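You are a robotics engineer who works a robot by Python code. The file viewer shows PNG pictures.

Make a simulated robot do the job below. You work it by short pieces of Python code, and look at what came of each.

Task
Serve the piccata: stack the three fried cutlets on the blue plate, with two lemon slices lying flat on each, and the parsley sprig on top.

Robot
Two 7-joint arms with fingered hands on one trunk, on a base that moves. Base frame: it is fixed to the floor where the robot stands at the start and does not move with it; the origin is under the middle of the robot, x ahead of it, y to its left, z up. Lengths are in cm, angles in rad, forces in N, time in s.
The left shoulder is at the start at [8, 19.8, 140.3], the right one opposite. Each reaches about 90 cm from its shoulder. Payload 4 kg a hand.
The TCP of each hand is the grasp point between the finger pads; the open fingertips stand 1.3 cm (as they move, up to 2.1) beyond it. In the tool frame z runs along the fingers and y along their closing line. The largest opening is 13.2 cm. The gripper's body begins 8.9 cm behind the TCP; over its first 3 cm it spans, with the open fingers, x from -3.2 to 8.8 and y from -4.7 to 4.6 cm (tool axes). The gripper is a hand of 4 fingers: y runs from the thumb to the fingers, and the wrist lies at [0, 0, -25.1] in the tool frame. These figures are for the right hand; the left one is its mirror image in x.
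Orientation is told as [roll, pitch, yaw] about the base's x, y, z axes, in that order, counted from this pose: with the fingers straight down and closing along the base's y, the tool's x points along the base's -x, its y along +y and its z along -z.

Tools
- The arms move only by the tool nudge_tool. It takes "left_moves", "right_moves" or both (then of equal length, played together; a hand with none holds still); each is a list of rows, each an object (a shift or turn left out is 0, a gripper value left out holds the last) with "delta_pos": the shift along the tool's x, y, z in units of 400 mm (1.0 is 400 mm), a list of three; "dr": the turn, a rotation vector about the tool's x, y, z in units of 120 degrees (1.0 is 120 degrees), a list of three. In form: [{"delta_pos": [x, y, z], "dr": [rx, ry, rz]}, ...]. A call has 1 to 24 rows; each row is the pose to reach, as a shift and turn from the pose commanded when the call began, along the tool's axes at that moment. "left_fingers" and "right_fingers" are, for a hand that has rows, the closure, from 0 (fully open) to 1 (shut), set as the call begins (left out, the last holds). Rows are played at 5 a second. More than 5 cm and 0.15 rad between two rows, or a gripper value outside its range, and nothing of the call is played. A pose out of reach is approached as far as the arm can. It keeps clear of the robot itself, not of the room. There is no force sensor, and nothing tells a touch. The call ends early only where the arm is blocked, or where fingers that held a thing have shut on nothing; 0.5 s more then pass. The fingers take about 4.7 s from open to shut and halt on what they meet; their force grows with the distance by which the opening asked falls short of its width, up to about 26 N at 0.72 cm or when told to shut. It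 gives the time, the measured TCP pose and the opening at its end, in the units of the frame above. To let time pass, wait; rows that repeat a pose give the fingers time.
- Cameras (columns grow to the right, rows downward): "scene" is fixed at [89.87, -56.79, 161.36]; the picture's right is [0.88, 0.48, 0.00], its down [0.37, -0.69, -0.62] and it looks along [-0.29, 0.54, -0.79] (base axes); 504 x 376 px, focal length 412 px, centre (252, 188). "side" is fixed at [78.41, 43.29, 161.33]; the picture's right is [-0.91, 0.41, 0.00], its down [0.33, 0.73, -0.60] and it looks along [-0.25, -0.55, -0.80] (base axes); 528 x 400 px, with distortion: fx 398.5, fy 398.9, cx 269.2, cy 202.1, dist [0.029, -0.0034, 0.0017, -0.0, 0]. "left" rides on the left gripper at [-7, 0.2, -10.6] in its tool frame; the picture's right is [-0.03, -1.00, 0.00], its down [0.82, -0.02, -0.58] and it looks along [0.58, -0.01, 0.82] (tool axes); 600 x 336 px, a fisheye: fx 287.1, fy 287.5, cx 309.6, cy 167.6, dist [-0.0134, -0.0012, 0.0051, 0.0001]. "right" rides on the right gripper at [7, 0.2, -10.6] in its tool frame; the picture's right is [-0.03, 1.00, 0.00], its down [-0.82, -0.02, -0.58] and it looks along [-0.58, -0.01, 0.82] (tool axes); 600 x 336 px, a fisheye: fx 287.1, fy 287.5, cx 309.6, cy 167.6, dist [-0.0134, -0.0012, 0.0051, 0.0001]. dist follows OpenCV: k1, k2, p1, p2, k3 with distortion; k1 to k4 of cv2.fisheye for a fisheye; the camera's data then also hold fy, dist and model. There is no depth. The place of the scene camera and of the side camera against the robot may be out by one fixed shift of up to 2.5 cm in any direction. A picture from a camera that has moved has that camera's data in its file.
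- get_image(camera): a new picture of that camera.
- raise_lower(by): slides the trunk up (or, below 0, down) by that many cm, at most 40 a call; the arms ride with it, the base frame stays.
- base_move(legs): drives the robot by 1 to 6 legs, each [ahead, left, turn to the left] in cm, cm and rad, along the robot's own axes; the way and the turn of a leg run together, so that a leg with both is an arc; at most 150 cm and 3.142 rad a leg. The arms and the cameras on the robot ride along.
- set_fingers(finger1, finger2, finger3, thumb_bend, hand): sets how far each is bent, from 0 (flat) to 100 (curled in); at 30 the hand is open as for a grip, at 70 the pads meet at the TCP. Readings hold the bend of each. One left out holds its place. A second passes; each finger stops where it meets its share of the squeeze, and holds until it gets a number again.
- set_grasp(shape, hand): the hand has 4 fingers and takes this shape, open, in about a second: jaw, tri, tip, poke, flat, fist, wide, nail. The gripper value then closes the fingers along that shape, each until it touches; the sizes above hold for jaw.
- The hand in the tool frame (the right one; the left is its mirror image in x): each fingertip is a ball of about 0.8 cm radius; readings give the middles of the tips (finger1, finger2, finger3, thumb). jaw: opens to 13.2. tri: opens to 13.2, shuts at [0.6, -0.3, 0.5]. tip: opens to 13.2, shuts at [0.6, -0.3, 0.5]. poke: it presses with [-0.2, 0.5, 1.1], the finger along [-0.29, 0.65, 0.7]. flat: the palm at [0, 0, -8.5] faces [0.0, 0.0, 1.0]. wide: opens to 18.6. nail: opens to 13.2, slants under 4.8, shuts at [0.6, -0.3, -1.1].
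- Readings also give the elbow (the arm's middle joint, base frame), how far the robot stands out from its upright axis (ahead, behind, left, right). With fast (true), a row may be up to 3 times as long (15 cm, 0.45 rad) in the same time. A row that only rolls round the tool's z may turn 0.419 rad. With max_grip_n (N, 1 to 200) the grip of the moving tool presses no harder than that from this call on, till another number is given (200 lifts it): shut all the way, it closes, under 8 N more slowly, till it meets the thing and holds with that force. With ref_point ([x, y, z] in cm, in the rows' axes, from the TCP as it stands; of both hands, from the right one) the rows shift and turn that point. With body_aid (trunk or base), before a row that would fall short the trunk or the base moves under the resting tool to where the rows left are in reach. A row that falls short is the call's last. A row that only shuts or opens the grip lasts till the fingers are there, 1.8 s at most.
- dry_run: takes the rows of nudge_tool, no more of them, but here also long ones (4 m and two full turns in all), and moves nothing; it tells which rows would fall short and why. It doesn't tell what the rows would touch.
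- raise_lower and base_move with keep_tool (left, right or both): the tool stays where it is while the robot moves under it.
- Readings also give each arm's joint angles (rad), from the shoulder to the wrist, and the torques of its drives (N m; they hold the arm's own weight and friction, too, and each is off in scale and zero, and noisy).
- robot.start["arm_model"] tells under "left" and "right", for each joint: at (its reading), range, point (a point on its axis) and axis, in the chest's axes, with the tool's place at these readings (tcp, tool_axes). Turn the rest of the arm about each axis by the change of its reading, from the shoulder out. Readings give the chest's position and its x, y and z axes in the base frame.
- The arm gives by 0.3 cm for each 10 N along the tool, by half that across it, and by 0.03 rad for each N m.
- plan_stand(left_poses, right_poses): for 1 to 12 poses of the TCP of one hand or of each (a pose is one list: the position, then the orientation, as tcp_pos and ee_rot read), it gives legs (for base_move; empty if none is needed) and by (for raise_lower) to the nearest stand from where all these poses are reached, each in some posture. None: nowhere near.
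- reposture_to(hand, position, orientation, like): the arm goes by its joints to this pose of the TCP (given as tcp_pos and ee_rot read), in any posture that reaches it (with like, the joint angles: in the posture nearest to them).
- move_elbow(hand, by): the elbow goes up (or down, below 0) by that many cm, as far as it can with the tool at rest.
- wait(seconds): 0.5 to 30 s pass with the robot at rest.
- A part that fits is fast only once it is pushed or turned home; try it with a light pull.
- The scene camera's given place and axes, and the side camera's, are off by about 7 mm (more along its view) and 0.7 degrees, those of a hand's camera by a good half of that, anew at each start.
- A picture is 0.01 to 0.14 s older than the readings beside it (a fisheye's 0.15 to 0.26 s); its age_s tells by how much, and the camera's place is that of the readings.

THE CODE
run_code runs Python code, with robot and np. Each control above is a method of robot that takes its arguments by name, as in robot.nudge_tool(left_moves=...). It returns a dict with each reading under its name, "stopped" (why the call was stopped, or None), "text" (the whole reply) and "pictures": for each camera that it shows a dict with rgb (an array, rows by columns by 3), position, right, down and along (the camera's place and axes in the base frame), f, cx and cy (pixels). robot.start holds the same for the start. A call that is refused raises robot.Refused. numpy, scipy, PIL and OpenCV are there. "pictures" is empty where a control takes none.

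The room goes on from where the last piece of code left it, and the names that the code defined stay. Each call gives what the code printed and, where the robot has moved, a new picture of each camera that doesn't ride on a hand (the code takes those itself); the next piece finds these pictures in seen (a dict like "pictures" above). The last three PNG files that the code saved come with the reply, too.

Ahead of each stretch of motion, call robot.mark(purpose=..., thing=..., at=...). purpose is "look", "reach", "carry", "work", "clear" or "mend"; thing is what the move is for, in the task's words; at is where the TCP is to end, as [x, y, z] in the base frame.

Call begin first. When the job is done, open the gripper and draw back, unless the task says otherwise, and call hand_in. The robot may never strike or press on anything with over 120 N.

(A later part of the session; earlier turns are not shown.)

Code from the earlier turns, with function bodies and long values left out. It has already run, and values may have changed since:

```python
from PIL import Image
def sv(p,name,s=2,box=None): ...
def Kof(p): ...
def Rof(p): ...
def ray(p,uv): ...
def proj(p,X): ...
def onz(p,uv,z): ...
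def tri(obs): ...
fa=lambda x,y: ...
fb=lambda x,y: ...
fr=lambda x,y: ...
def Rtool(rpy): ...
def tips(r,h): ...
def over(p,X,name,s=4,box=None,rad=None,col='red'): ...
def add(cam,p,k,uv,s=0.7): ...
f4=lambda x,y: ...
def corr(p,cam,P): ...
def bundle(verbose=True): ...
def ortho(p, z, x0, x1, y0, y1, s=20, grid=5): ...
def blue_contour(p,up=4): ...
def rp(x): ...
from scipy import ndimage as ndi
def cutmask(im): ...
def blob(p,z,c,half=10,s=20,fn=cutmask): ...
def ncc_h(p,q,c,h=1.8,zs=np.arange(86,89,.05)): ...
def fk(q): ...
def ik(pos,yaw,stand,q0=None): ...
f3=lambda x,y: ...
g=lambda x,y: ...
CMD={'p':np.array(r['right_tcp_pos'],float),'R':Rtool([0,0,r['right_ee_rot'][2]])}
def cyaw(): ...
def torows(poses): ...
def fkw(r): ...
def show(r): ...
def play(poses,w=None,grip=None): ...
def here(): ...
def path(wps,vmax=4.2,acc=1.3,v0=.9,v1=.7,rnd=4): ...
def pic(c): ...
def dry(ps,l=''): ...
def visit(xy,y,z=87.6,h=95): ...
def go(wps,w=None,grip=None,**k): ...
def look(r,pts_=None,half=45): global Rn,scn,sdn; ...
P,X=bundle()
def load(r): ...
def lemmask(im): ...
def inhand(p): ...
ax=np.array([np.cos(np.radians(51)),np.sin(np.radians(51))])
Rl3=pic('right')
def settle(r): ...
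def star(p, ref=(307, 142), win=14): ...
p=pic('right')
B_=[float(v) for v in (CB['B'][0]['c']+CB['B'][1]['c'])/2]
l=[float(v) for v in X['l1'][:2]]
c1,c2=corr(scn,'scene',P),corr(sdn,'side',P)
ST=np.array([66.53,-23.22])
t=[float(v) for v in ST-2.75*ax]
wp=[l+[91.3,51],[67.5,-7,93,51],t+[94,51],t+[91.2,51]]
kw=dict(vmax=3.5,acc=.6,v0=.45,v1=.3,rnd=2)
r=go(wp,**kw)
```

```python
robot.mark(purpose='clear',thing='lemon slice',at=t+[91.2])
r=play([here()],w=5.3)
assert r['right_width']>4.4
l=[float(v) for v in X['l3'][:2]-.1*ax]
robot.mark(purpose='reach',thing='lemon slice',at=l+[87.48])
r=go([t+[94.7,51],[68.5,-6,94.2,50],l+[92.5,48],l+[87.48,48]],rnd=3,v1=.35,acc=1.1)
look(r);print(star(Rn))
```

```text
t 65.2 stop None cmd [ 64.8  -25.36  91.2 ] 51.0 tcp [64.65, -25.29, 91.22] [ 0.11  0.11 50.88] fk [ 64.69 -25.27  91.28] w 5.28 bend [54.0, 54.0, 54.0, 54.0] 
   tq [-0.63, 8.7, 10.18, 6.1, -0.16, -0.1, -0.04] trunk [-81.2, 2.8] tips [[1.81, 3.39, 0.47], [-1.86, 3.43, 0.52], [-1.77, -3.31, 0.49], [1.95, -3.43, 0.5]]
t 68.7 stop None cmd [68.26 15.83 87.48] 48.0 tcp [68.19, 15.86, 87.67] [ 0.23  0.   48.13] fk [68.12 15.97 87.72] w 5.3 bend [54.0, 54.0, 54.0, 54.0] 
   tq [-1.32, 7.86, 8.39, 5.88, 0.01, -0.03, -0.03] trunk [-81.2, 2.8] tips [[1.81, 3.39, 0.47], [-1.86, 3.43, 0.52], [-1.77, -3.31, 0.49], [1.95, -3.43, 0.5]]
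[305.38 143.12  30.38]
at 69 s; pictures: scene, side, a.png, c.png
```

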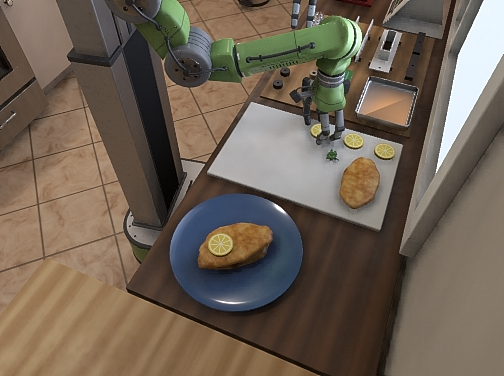

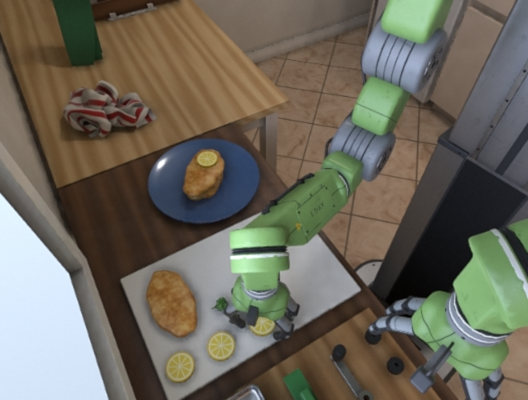

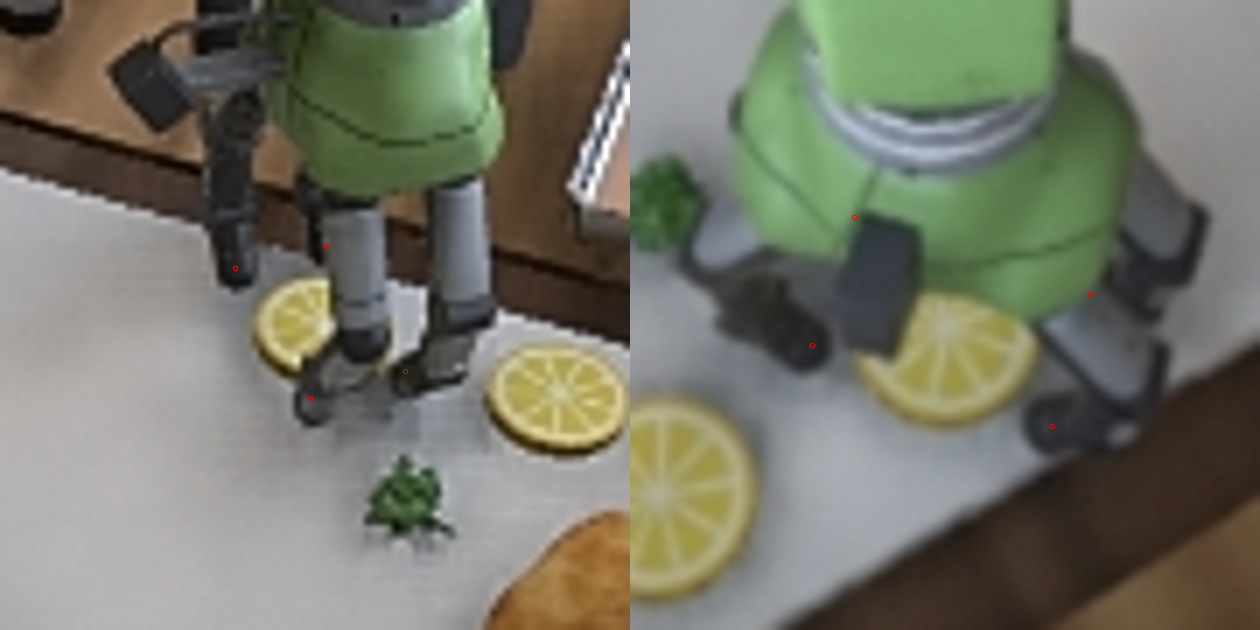

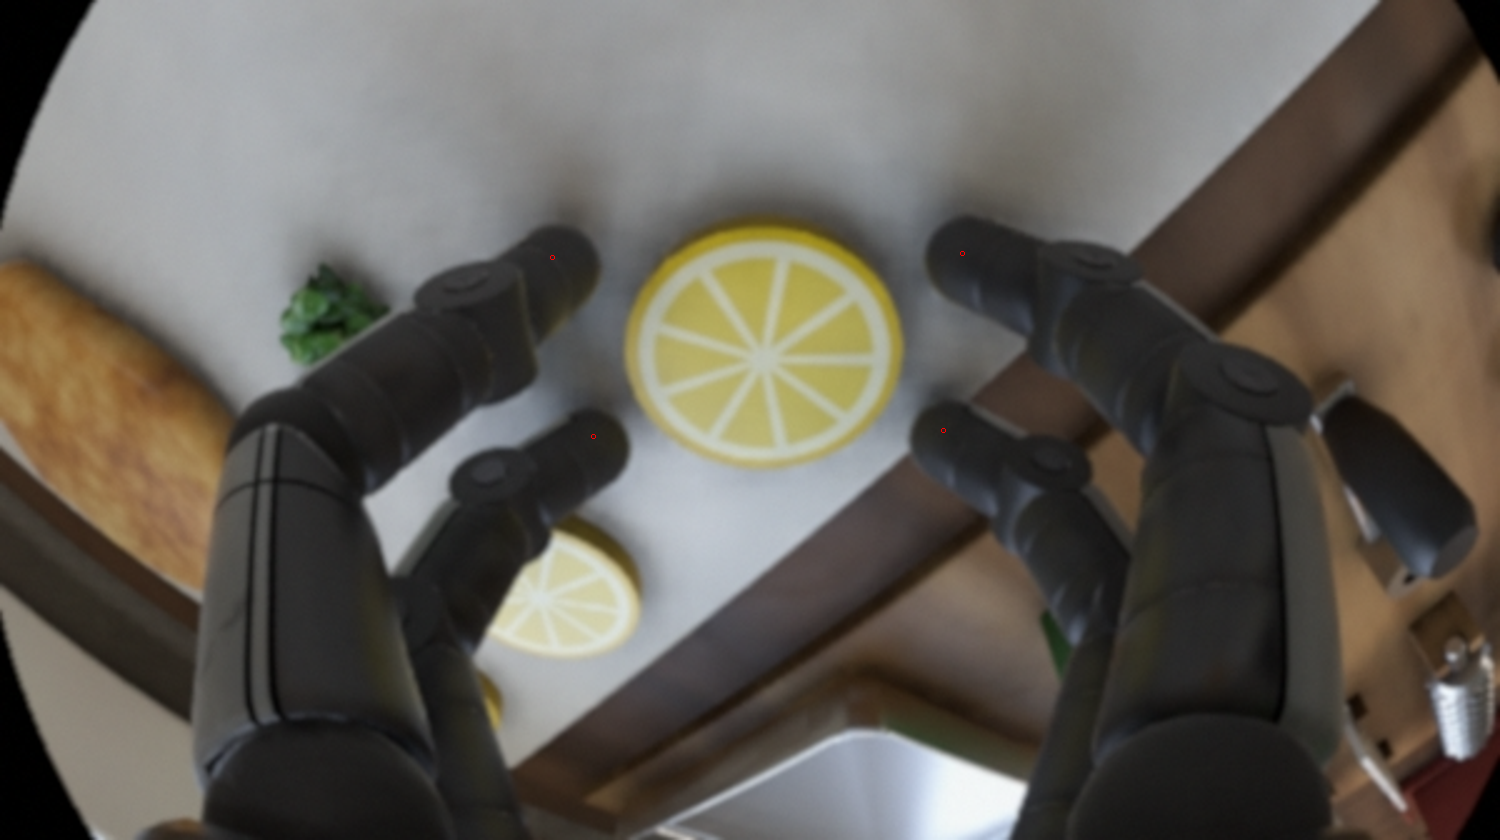

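```python
Rp3=Rn
r=play([here()],w=0,grip=3.5)
assert 2.6<r['right_width']<3.6
t=[float(v) for v in ST+2.7*ax]
robot.mark(purpose='carry',thing='lemon slice',at=t+[91.2])
r=go([l+[91.5,48],t+[94.2,51],t+[91.2,51]],**kw)
look(r);print(star(Rn))
```

```text
t 70.3 stop None cmd [68.26 15.83 87.48] 48.0 tcp [68.21, 15.89, 87.65] [ 0.23 -0.11 48.13] fk [68.18 15.99 87.71] w 3.32 bend [61.0, 60.0, 60.0, 61.0] 
   tq [-0.58, 7.99, 8.5, 5.59, -0.09, -0.17, -0.07] trunk [-81.2, 2.8] tips [[1.77, 2.32, 0.5], [-1.79, 2.49, 0.46], [-1.77, -2.54, 0.55], [1.77, -2.32, 0.56]]
t 73.3 stop stopped in row 14 (right hand): the held thing left the tool; the commanded pose is now the measured one cmd [ 68.23 -21.12  91.2 ] 51.0 tcp [68.19, -15.84, 93.86] [ 0.29 -0.06 50.31] fk [ 68.1  -15.89  93.69] w 0.94 bend [67.0, 67.0, 66.0, 67.0] 
   tq [-1.23, 7.98, 10.43, 5.93, -0.03, -0.1, -0.04] trunk [-81.2, 2.8] tips [[1.82, 1.2, 0.55], [-1.81, 1.24, 0.51], [-1.78, -1.39, 0.45], [1.95, -1.2, 0.47]]
time: 73.3
left_tcp_pos: [52.78, 36.27, 105.09]
left_ee_rot: [0.0, 0.002, 0.295]
left_width: 13.19
left_shape: jaw
left_bend: [30.0, 30.0, 30.0, 30.0]
left_fingertips: [[-1.78, 7.42, 0.45], [1.79, 7.44, 0.56], [1.78, -7.43, 0.48], [-1.78, -7.45, 0.43]]
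left_joint angles: [-0.253, -0.902, 1.644, 1.293, 1.934, 2.766, -2.525]
left_joint torques: [-0.52, 4.99, 13.04, 5.56, -0.12, 0.03, 0.11]
left_elbow: [23.91, 35.13, 120.03]
right_tcp_pos: [68.19, -15.84, 93.86]
right_ee_rot: [0.005, -0.001, 0.878]
right_width: 0.94
right_shape: jaw
right_bend: [67.0, 67.0, 66.0, 67.0]
right_fingertips: [[1.82, 1.2, 0.55], [-1.81, 1.24, 0.51], [-1.78, -1.39, 0.45], [1.95, -1.2, 0.47]]
right_joint angles: [0.665, -0.236, 0.684, 1.525, 2.07, 2.609, -0.749]
right_joint torques: [-1.23, 7.98, 10.43, 5.93, -0.03, -0.1, -0.04]
right_elbow: [40.53, -5.18, 110.38]
right joints allow a turn about the tool's z of: [3.84, -2.443]
trunk travel left (down, up): [-81.2, 2.8]
robot x, y, heading: [20.9, 13.81, 0.293]
stands out: [46.4, 27.5, 29.5, 48.2]
chest position: [21.32, 13.7, 140.14]
chest axes: [[0.9569, 0.2904, -0.0011], [-0.2904, 0.9569, 0.0012], [0.0014, -0.0008, 1.0]]
stopped in row 14 (right hand): the held thing left the tool; the commanded pose is now the measured one
Traceback (most recent call last):
  File "code32", line 7, in <module>
    r=go([l+[91.5,48],t+[94.2,51],t+[91.2,51]],**kw)
  File "code12", line 5, in go
    return play(ps,w,grip)
  File "code9", line 28, in play
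    if r['stopped']: print(r['text']); raise RuntimeError('stopped')
                                       ^^^^^^^^^^^^^^^^^^^^^^^^^^^^^
RuntimeError: stopped
at 73 s; pictures: scene, side
```

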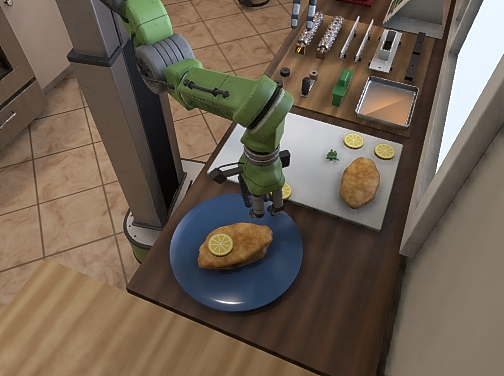

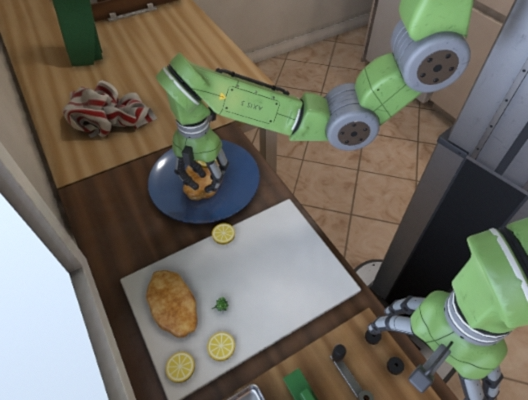

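```python
CMD['p']=np.array([68.17,-15.87,93.75]);CMD['R']=Rtool([0.003,0,0.879])
scn,sdn,Rn=pic('scene'),pic('side'),pic('right')
c1,c2,c3=corr(scn,'scene',P),corr(sdn,'side',P),corr(Rn,'right',P)
Image.fromarray(np.hstack([ortho(c,86.9,62,74,-10,2,35,1) for c in(c1,c2,c3)])).save('b.png')
sv(Rn,'c.png',2.5)
print(onz(c2,(223,232.5),86.9))
```

```text
[68.15 -5.77 86.9 ]
at 74 s; pictures: b.png, c.png
```

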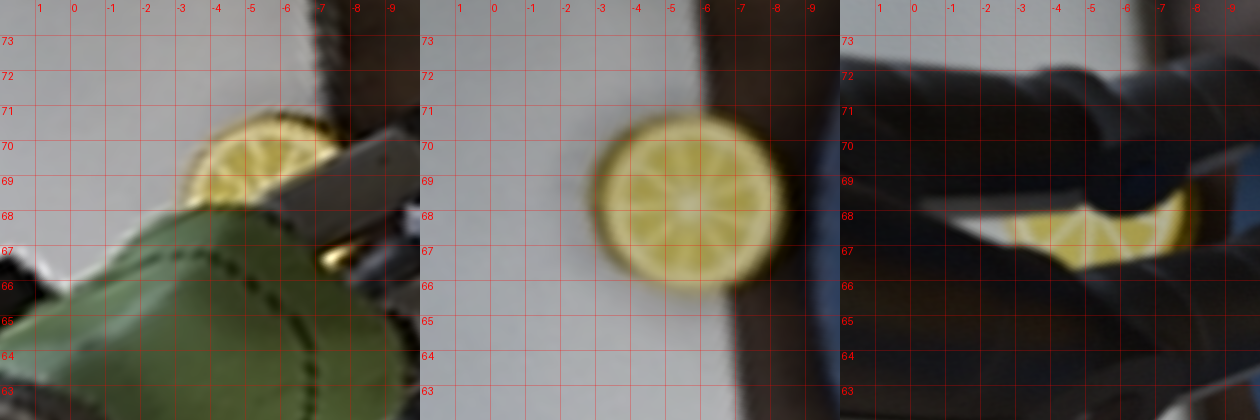

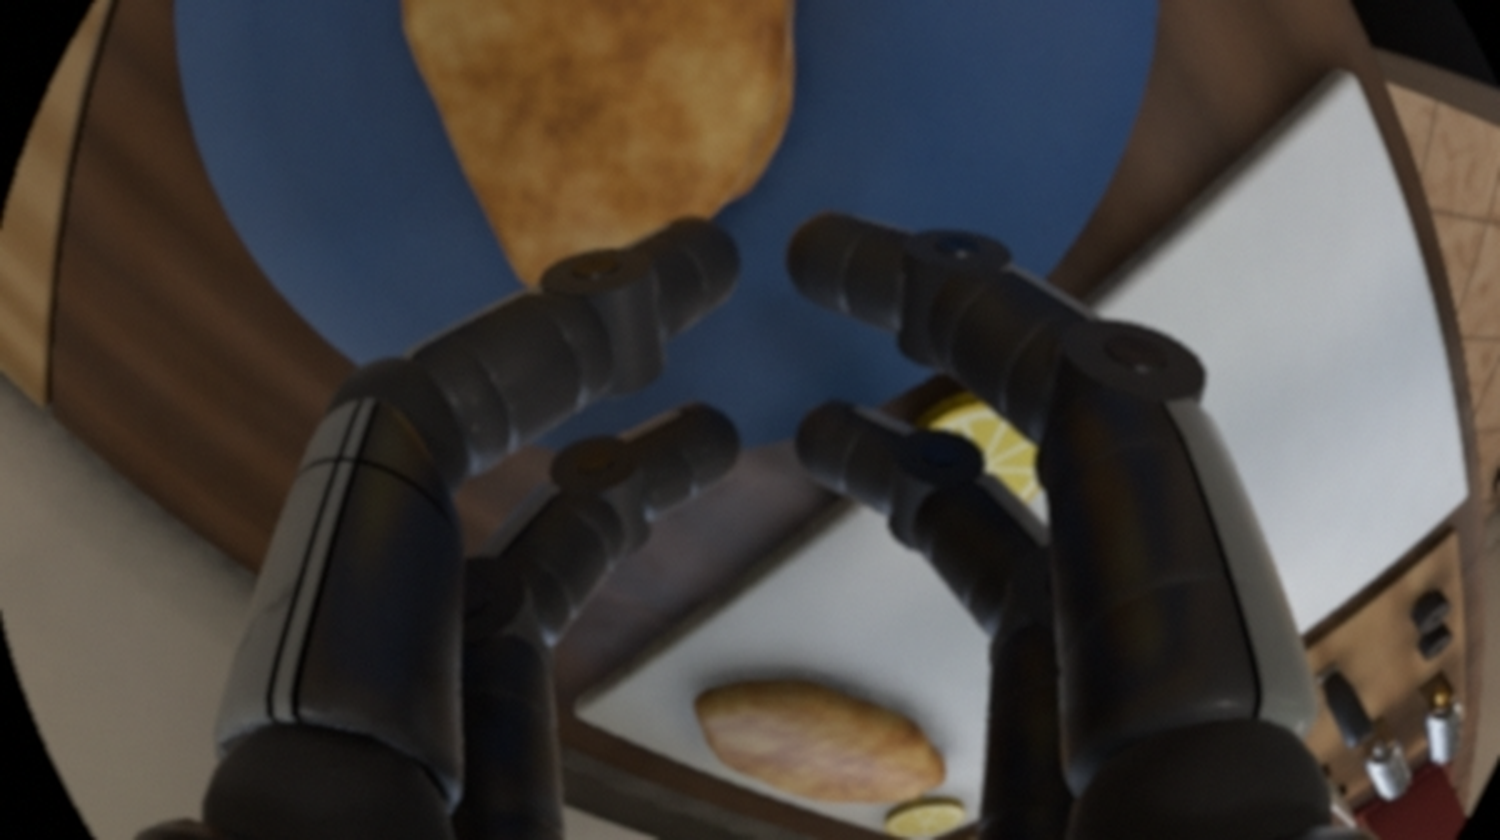

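```python
l=[68.15,-5.68]
robot.mark(purpose='mend',thing='lemon slice',at=l+[87.5])
r=go([l+[93,85],l+[89.6,85]],w=5.3,grip=10,rnd=2,v1=.6,acc=.9,vmax=3)
look(r,np.array([l+[86.9]]));print(star(Rn,(306,125)))
s_=star(Rn,(306,125));print(onz(corr(Rn,'right',P),s_[:2],86.9))
```

```text
t 75.6 stop None cmd [68.15 -5.68 89.6 ] 85.0 tcp [68.23, -5.53, 89.62] [ 0.17  0.06 84.8 ] fk [68.12 -5.68 89.76] w 5.26 bend [54.0, 54.0, 54.0, 54.0] 
   tq [-0.45, 7.06, 9.62, 6.03, -0.06, -0.15, -0.01] trunk [-81.2, 2.8] tips [[1.77, 3.4, 0.59], [-1.74, 3.6, 0.5], [-1.73, -3.4, 0.45], [1.96, -3.48, 0.58]]
[305.88 120.88  33.54]
[68.12 -5.48 86.9 ]
at 76 s; pictures: scene, side, a.png, c.png
```

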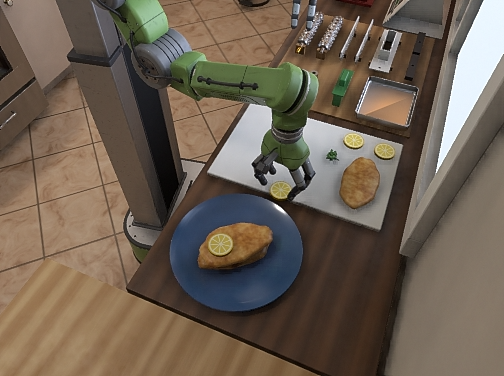

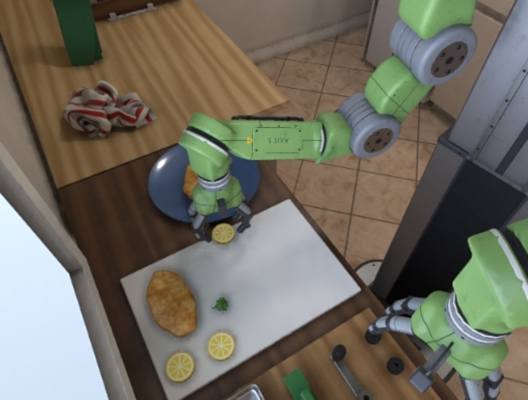

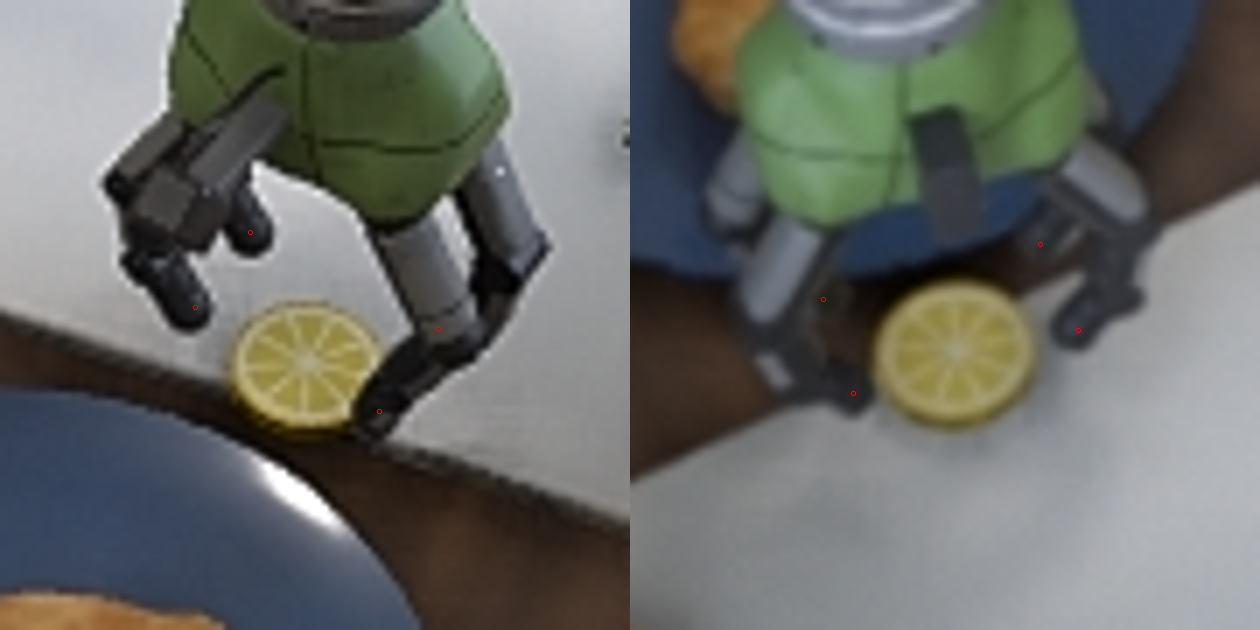

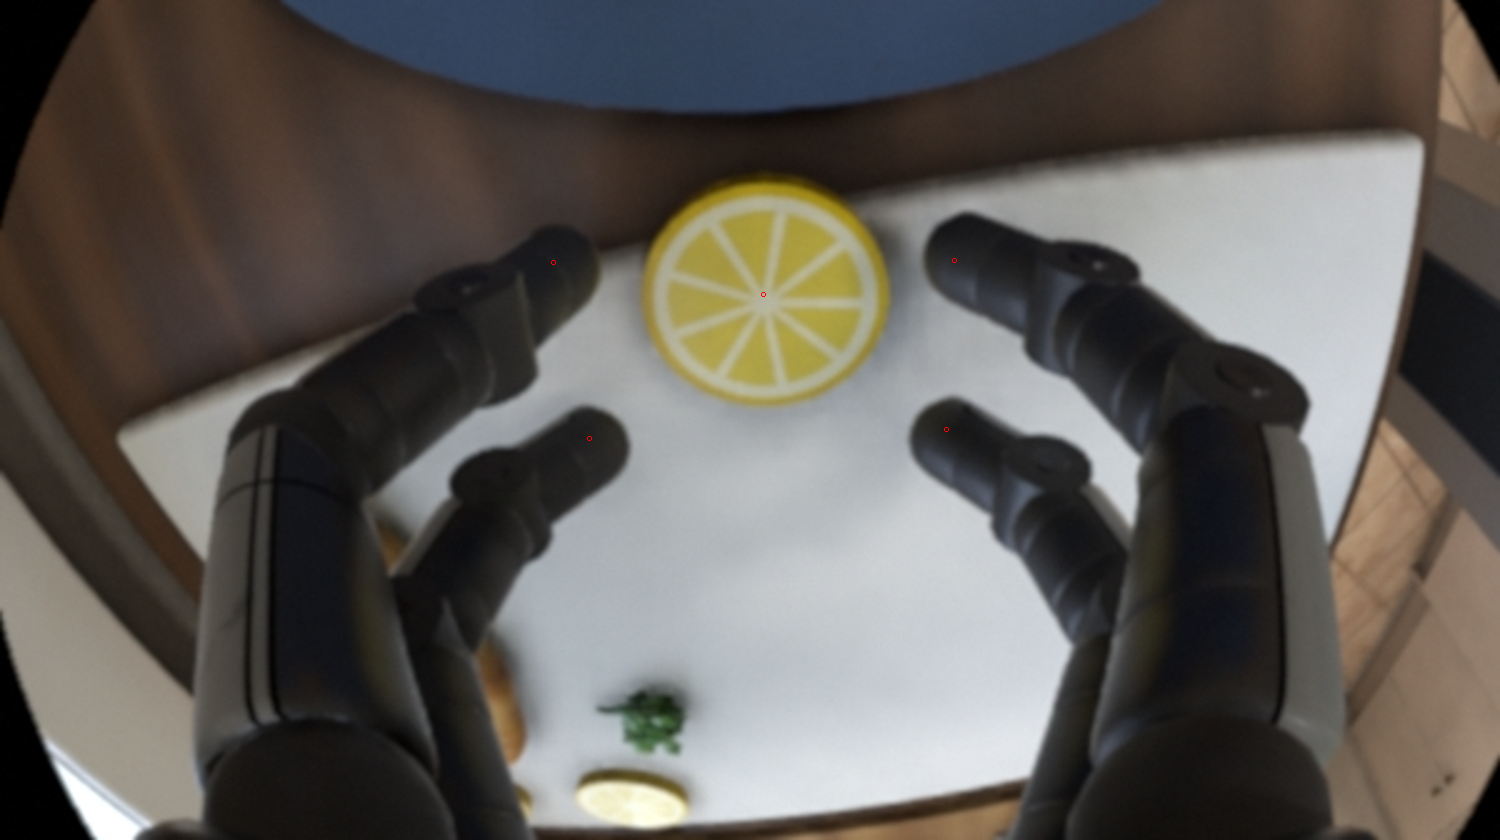

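```python
Rp4=Rn
r=go([l+[87.48,85]],v0=.9,v1=.3,acc=.4)
print(star(pic('right')))
r=play([here()],w=3.0)
r=robot.wait(seconds=.5);show(r)
look(r);s0=star(Rn);print(s0)
```

```text
t 76.6 stop None cmd [68.15 -5.68 87.48] 85.0 tcp [68.12, -5.61, 87.66] [ 0.06  0.06 84.8 ] fk [68.18 -5.63 87.78] w 5.28 bend [54.0, 54.0, 54.0, 54.0] 
   tq [-1.36, 5.98, 8.0, 5.19, 0.21, -0.03, -0.02] trunk [-81.2, 2.8] tips [[1.77, 3.36, 0.41], [-1.74, 3.6, 0.5], [-1.83, -3.49, 0.43], [1.96, -3.48, 0.58]]
[307.12 140.12  30.98]
t 77.9 stop None cmd [68.15 -5.68 87.48] 85.0 tcp [68.23, -5.37, 87.76] [-0.17  0.06 84.8 ] fk [68.04 -5.45 87.84] w 3.22 bend [62.0, 63.0, 62.0, 61.0] 
   tq [-0.75, 3.94, 7.28, 4.63, -0.27, -0.11, -0.07] trunk [-81.2, 2.8] tips [[1.78, 2.26, 0.41], [-1.75, 2.06, 0.47], [-1.75, -2.26, 0.47], [1.92, -1.92, 0.28]]
t 78.4 stop None cmd [68.15 -5.68 87.48] 85.0 tcp [68.24, -5.38, 87.77] [-0.23  0.06 84.8 ] fk [68.   -5.44 87.83] w 3.27 bend [62.0, 63.0, 62.0, 60.0] 
   tq [-0.58, 4.25, 7.23, 4.71, -0.15, -0.01, -0.09] trunk [-81.2, 2.8] tips [[1.78, 2.26, 0.41], [-1.75, 2.06, 0.47], [-1.75, -2.26, 0.47], [1.92, -1.92, 0.28]]
[304.38 136.38  28.31]
at 78 s; pictures: scene, side, a.png, c.png
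```

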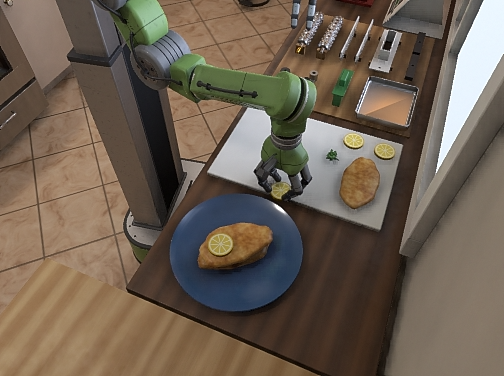

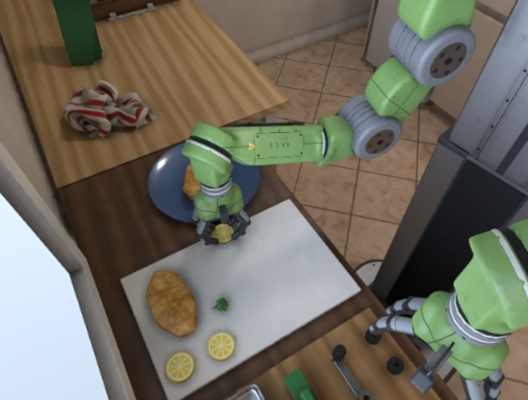

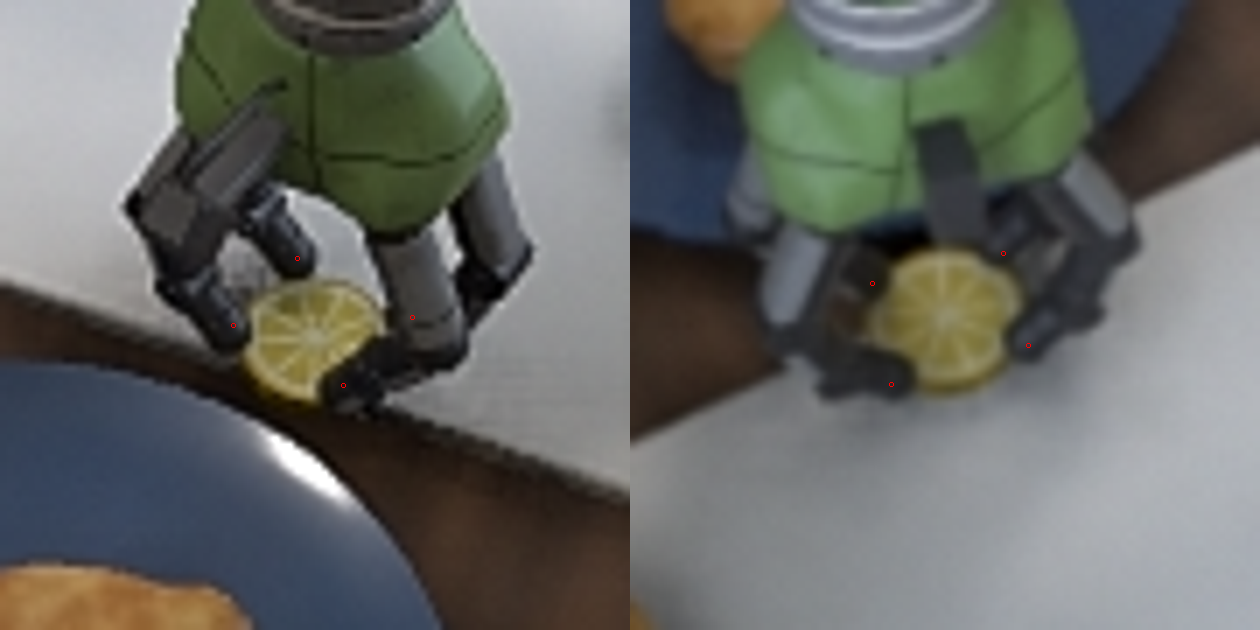

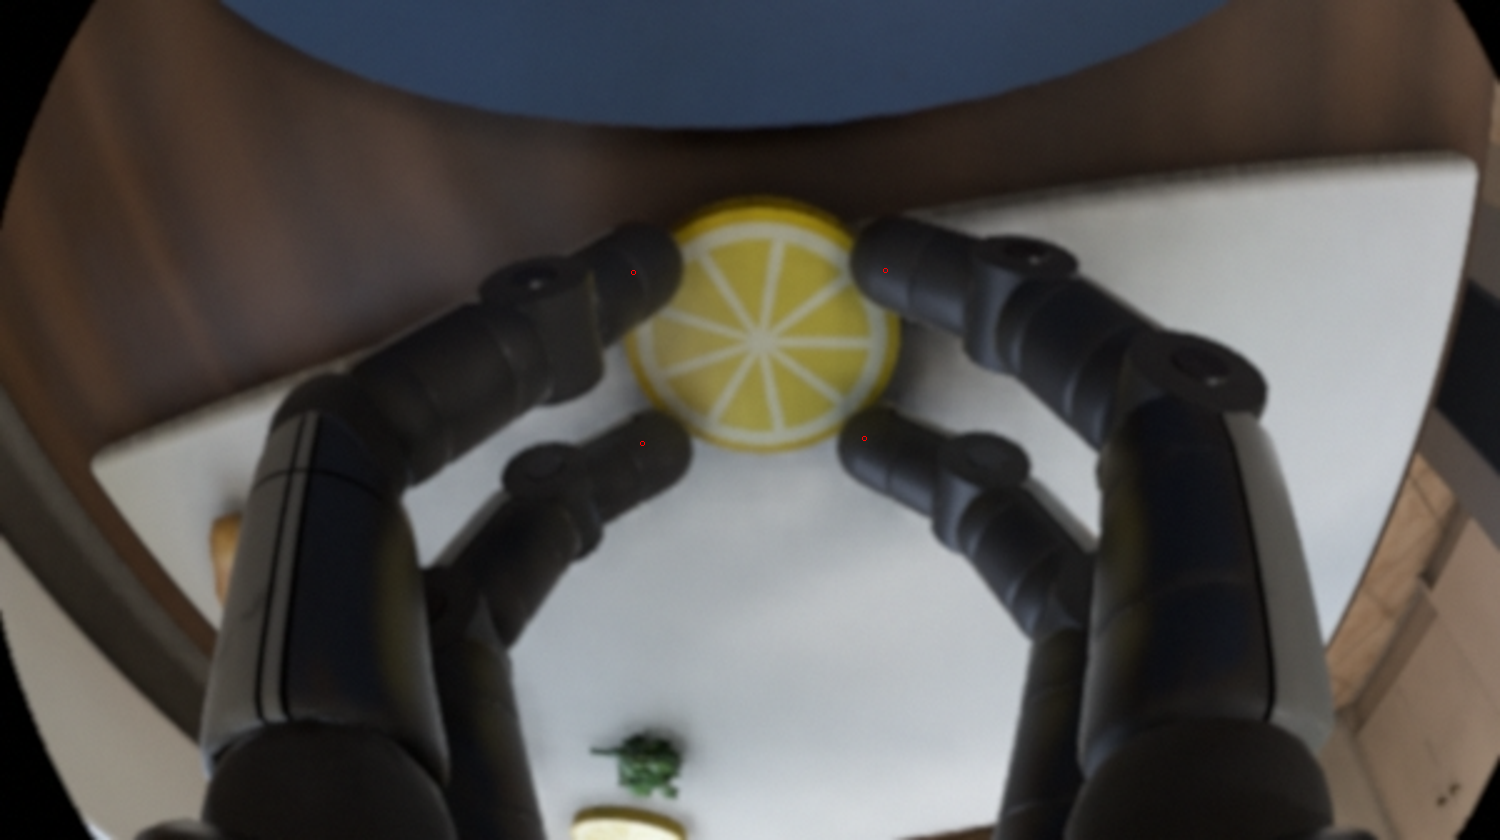

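```python
r=play([l+[87.55,85]],w=3.0,grip=1.5)
r=robot.wait(seconds=1.0);show(r)
look(r);s0=star(Rn);print(s0)
```

```text
t 79.1 stop None cmd [68.15 -5.68 87.55] 85.0 tcp [68.22, -5.39, 87.8] [-0.17  0.17 84.68] fk [68.09 -5.46 87.92] w 3.23 bend [62.0, 63.0, 62.0, 60.0] 
   tq [-0.71, 4.65, 7.07, 3.97, -0.13, 0.04, -0.09] trunk [-81.2, 2.8] tips [[1.78, 2.21, 0.38], [-1.89, 2.07, 0.41], [-1.75, -2.26, 0.47], [1.88, -2.15, 0.53]]
t 80.1 stop None cmd [68.15 -5.68 87.55] 85.0 tcp [68.25, -5.4, 87.8] [-0.23  0.17 84.8 ] fk [68.15 -5.49 87.97] w 3.14 bend [62.0, 62.0, 62.0, 61.0] 
   tq [-0.79, 4.2, 6.69, 4.19, -0.06, 0.01, -0.07] trunk [-81.2, 2.8] tips [[1.76, 2.13, 0.33], [-1.83, 2.22, 0.52], [-1.75, -2.26, 0.47], [1.88, -2.15, 0.53]]
[303.88 136.38  26.46]
at 80 s; pictures: scene, side, a.png, c.png
```

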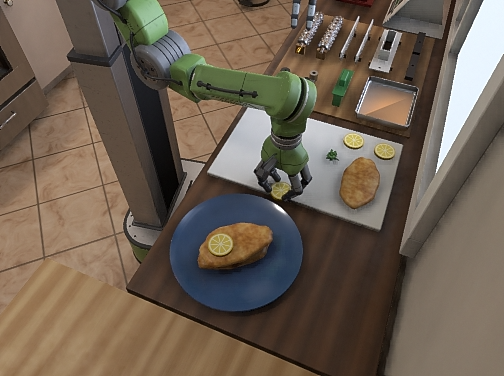

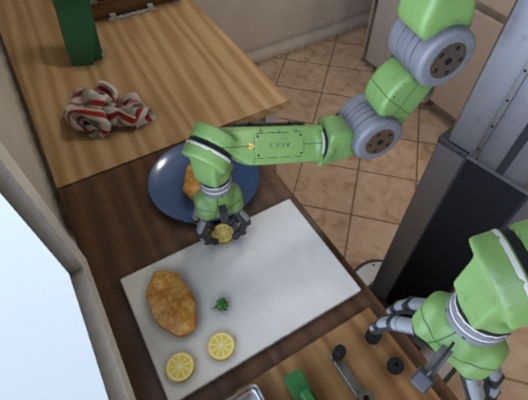

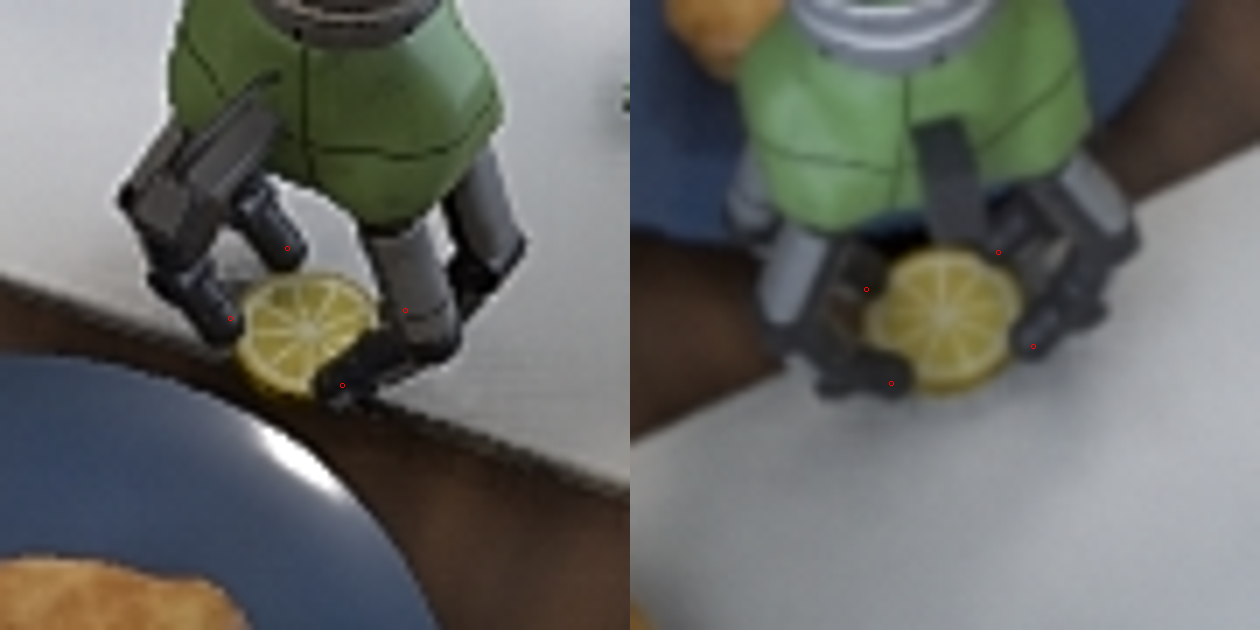

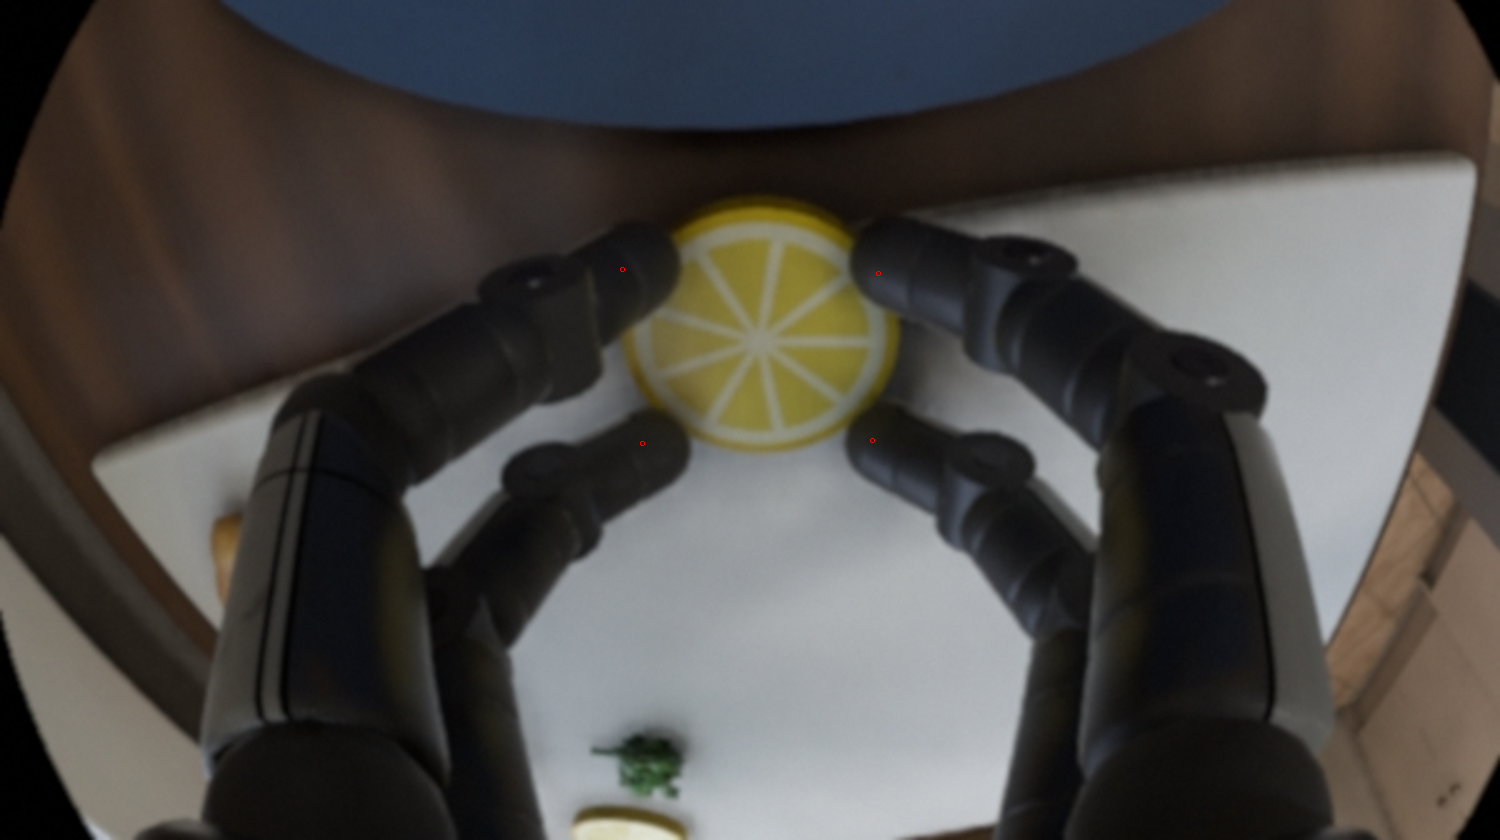

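```python
def zc(p):
    a=np.array(over(p,np.zeros((0,3)),None,4,(230,70,390,200))).astype(float)
    a=a+1.2*(a-ndi.gaussian_filter(a,(5,5,0))); return (255*(np.clip(a,0,255)/255)**.7).astype(np.uint8)
Image.fromarray(np.vstack([np.hstack([zc(Rp3),zc(Rn)]),np.hstack([zc(Rl3),zc(p)])])).save('b.png')
def zs(p,X_,h=18):
    u=np.round(proj(p,X_)).astype(int);return np.array(over(p,np.zeros((0,3)),None,17,(u[0]-h,u[1]-h,u[0]+h,u[1]+h)))
def avg(c,n=6):
    ps=[pic(c) for i in range(n)];q=dict(ps[0]);q['rgb']=np.mean([np.asarray(x['rgb']) for x in ps],0);return corr(q,c,P)
Image.fromarray(np.hstack([zs(avg(c),l+[87]) for c in('scene','side')])).save('a.png')
```

```text
at 80 s; pictures: b.png, a.png
```

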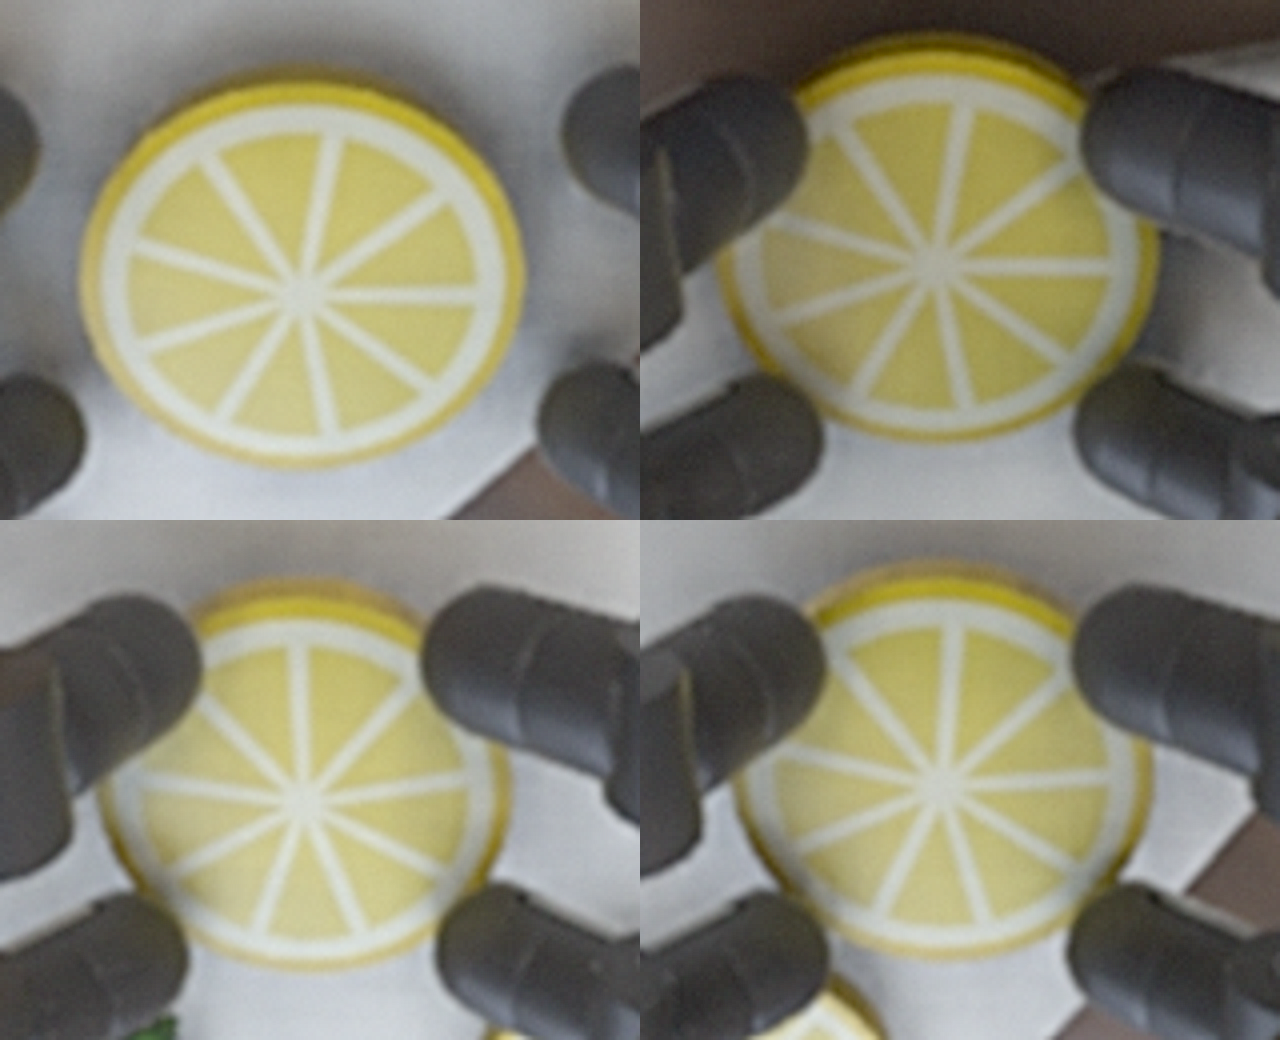

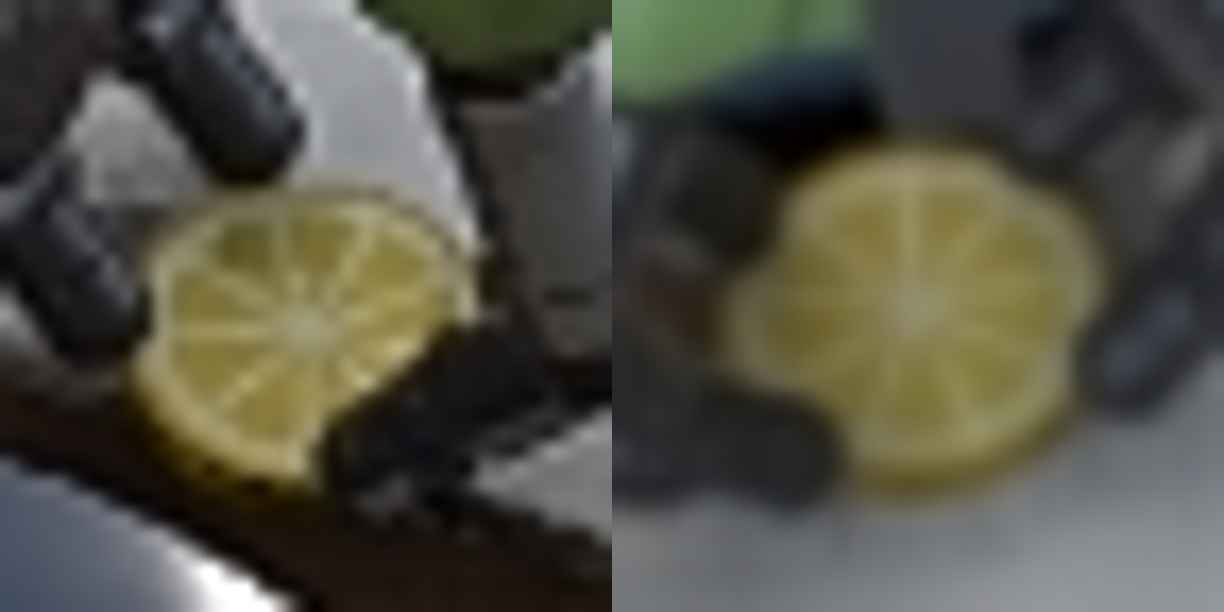

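```python
r=play([l+[87.52,85]],w=4.6,grip=5)
print(star(pic('right')))
r=robot.set_fingers(finger1=60.3,finger2=60.3,finger3=60.3,thumb_bend=60.6,hand='right');show(r)
r=robot.wait(seconds=.5);show(r)
look(r);s0=star(Rn);print(s0);Rg=Rn
```

```text
t 81.4 stop None cmd [68.15 -5.68 87.52] 85.0 tcp [68.19, -5.6, 87.63] [-0.06 -0.11 84.8 ] fk [68.24 -5.47 87.72] w 4.68 bend [56.0, 55.0, 56.0, 56.0] 
   tq [-0.55, 4.77, 8.36, 5.55, -0.25, -0.01, -0.06] trunk [-81.2, 2.8] tips [[1.84, 3.08, 0.45], [-1.76, 3.19, 0.52], [-1.74, -3.23, 0.51], [1.9, -3.08, 0.56]]
[305.88 140.12  35.31]
t 82.4 stop None cmd [68.15 -5.68 87.52] 85.0 tcp [68.07, -5.51, 87.79] [ 0.23 -0.06 84.74] fk [68.07 -5.48 87.71] w 3.96 bend [57.0, 56.0, 58.0, 60.0] 
   tq [-0.52, 5.78, 8.09, 4.99, -0.16, -0.24, -0.07] trunk [-81.2, 2.8] tips [[1.76, 3.01, 0.51], [-1.8, 3.11, 0.6], [-1.86, -2.75, 0.6], [1.91, -2.47, 0.55]]
t 82.9 stop None cmd [68.15 -5.68 87.52] 85.0 tcp [68.11, -5.51, 87.78] [ 0.11 -0.06 84.74] fk [68.17 -5.48 87.73] w 3.96 bend [57.0, 56.0, 59.0, 60.0] 
   tq [-0.99, 4.89, 8.04, 5.45, -0.16, -0.23, -0.01] trunk [-81.2, 2.8] tips [[1.8, 2.99, 0.52], [-1.8, 3.11, 0.6], [-1.83, -2.73, 0.54], [1.91, -2.47, 0.55]]
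[309.38 141.38  30.52]
at 83 s; pictures: scene, side, a.png, c.png
```

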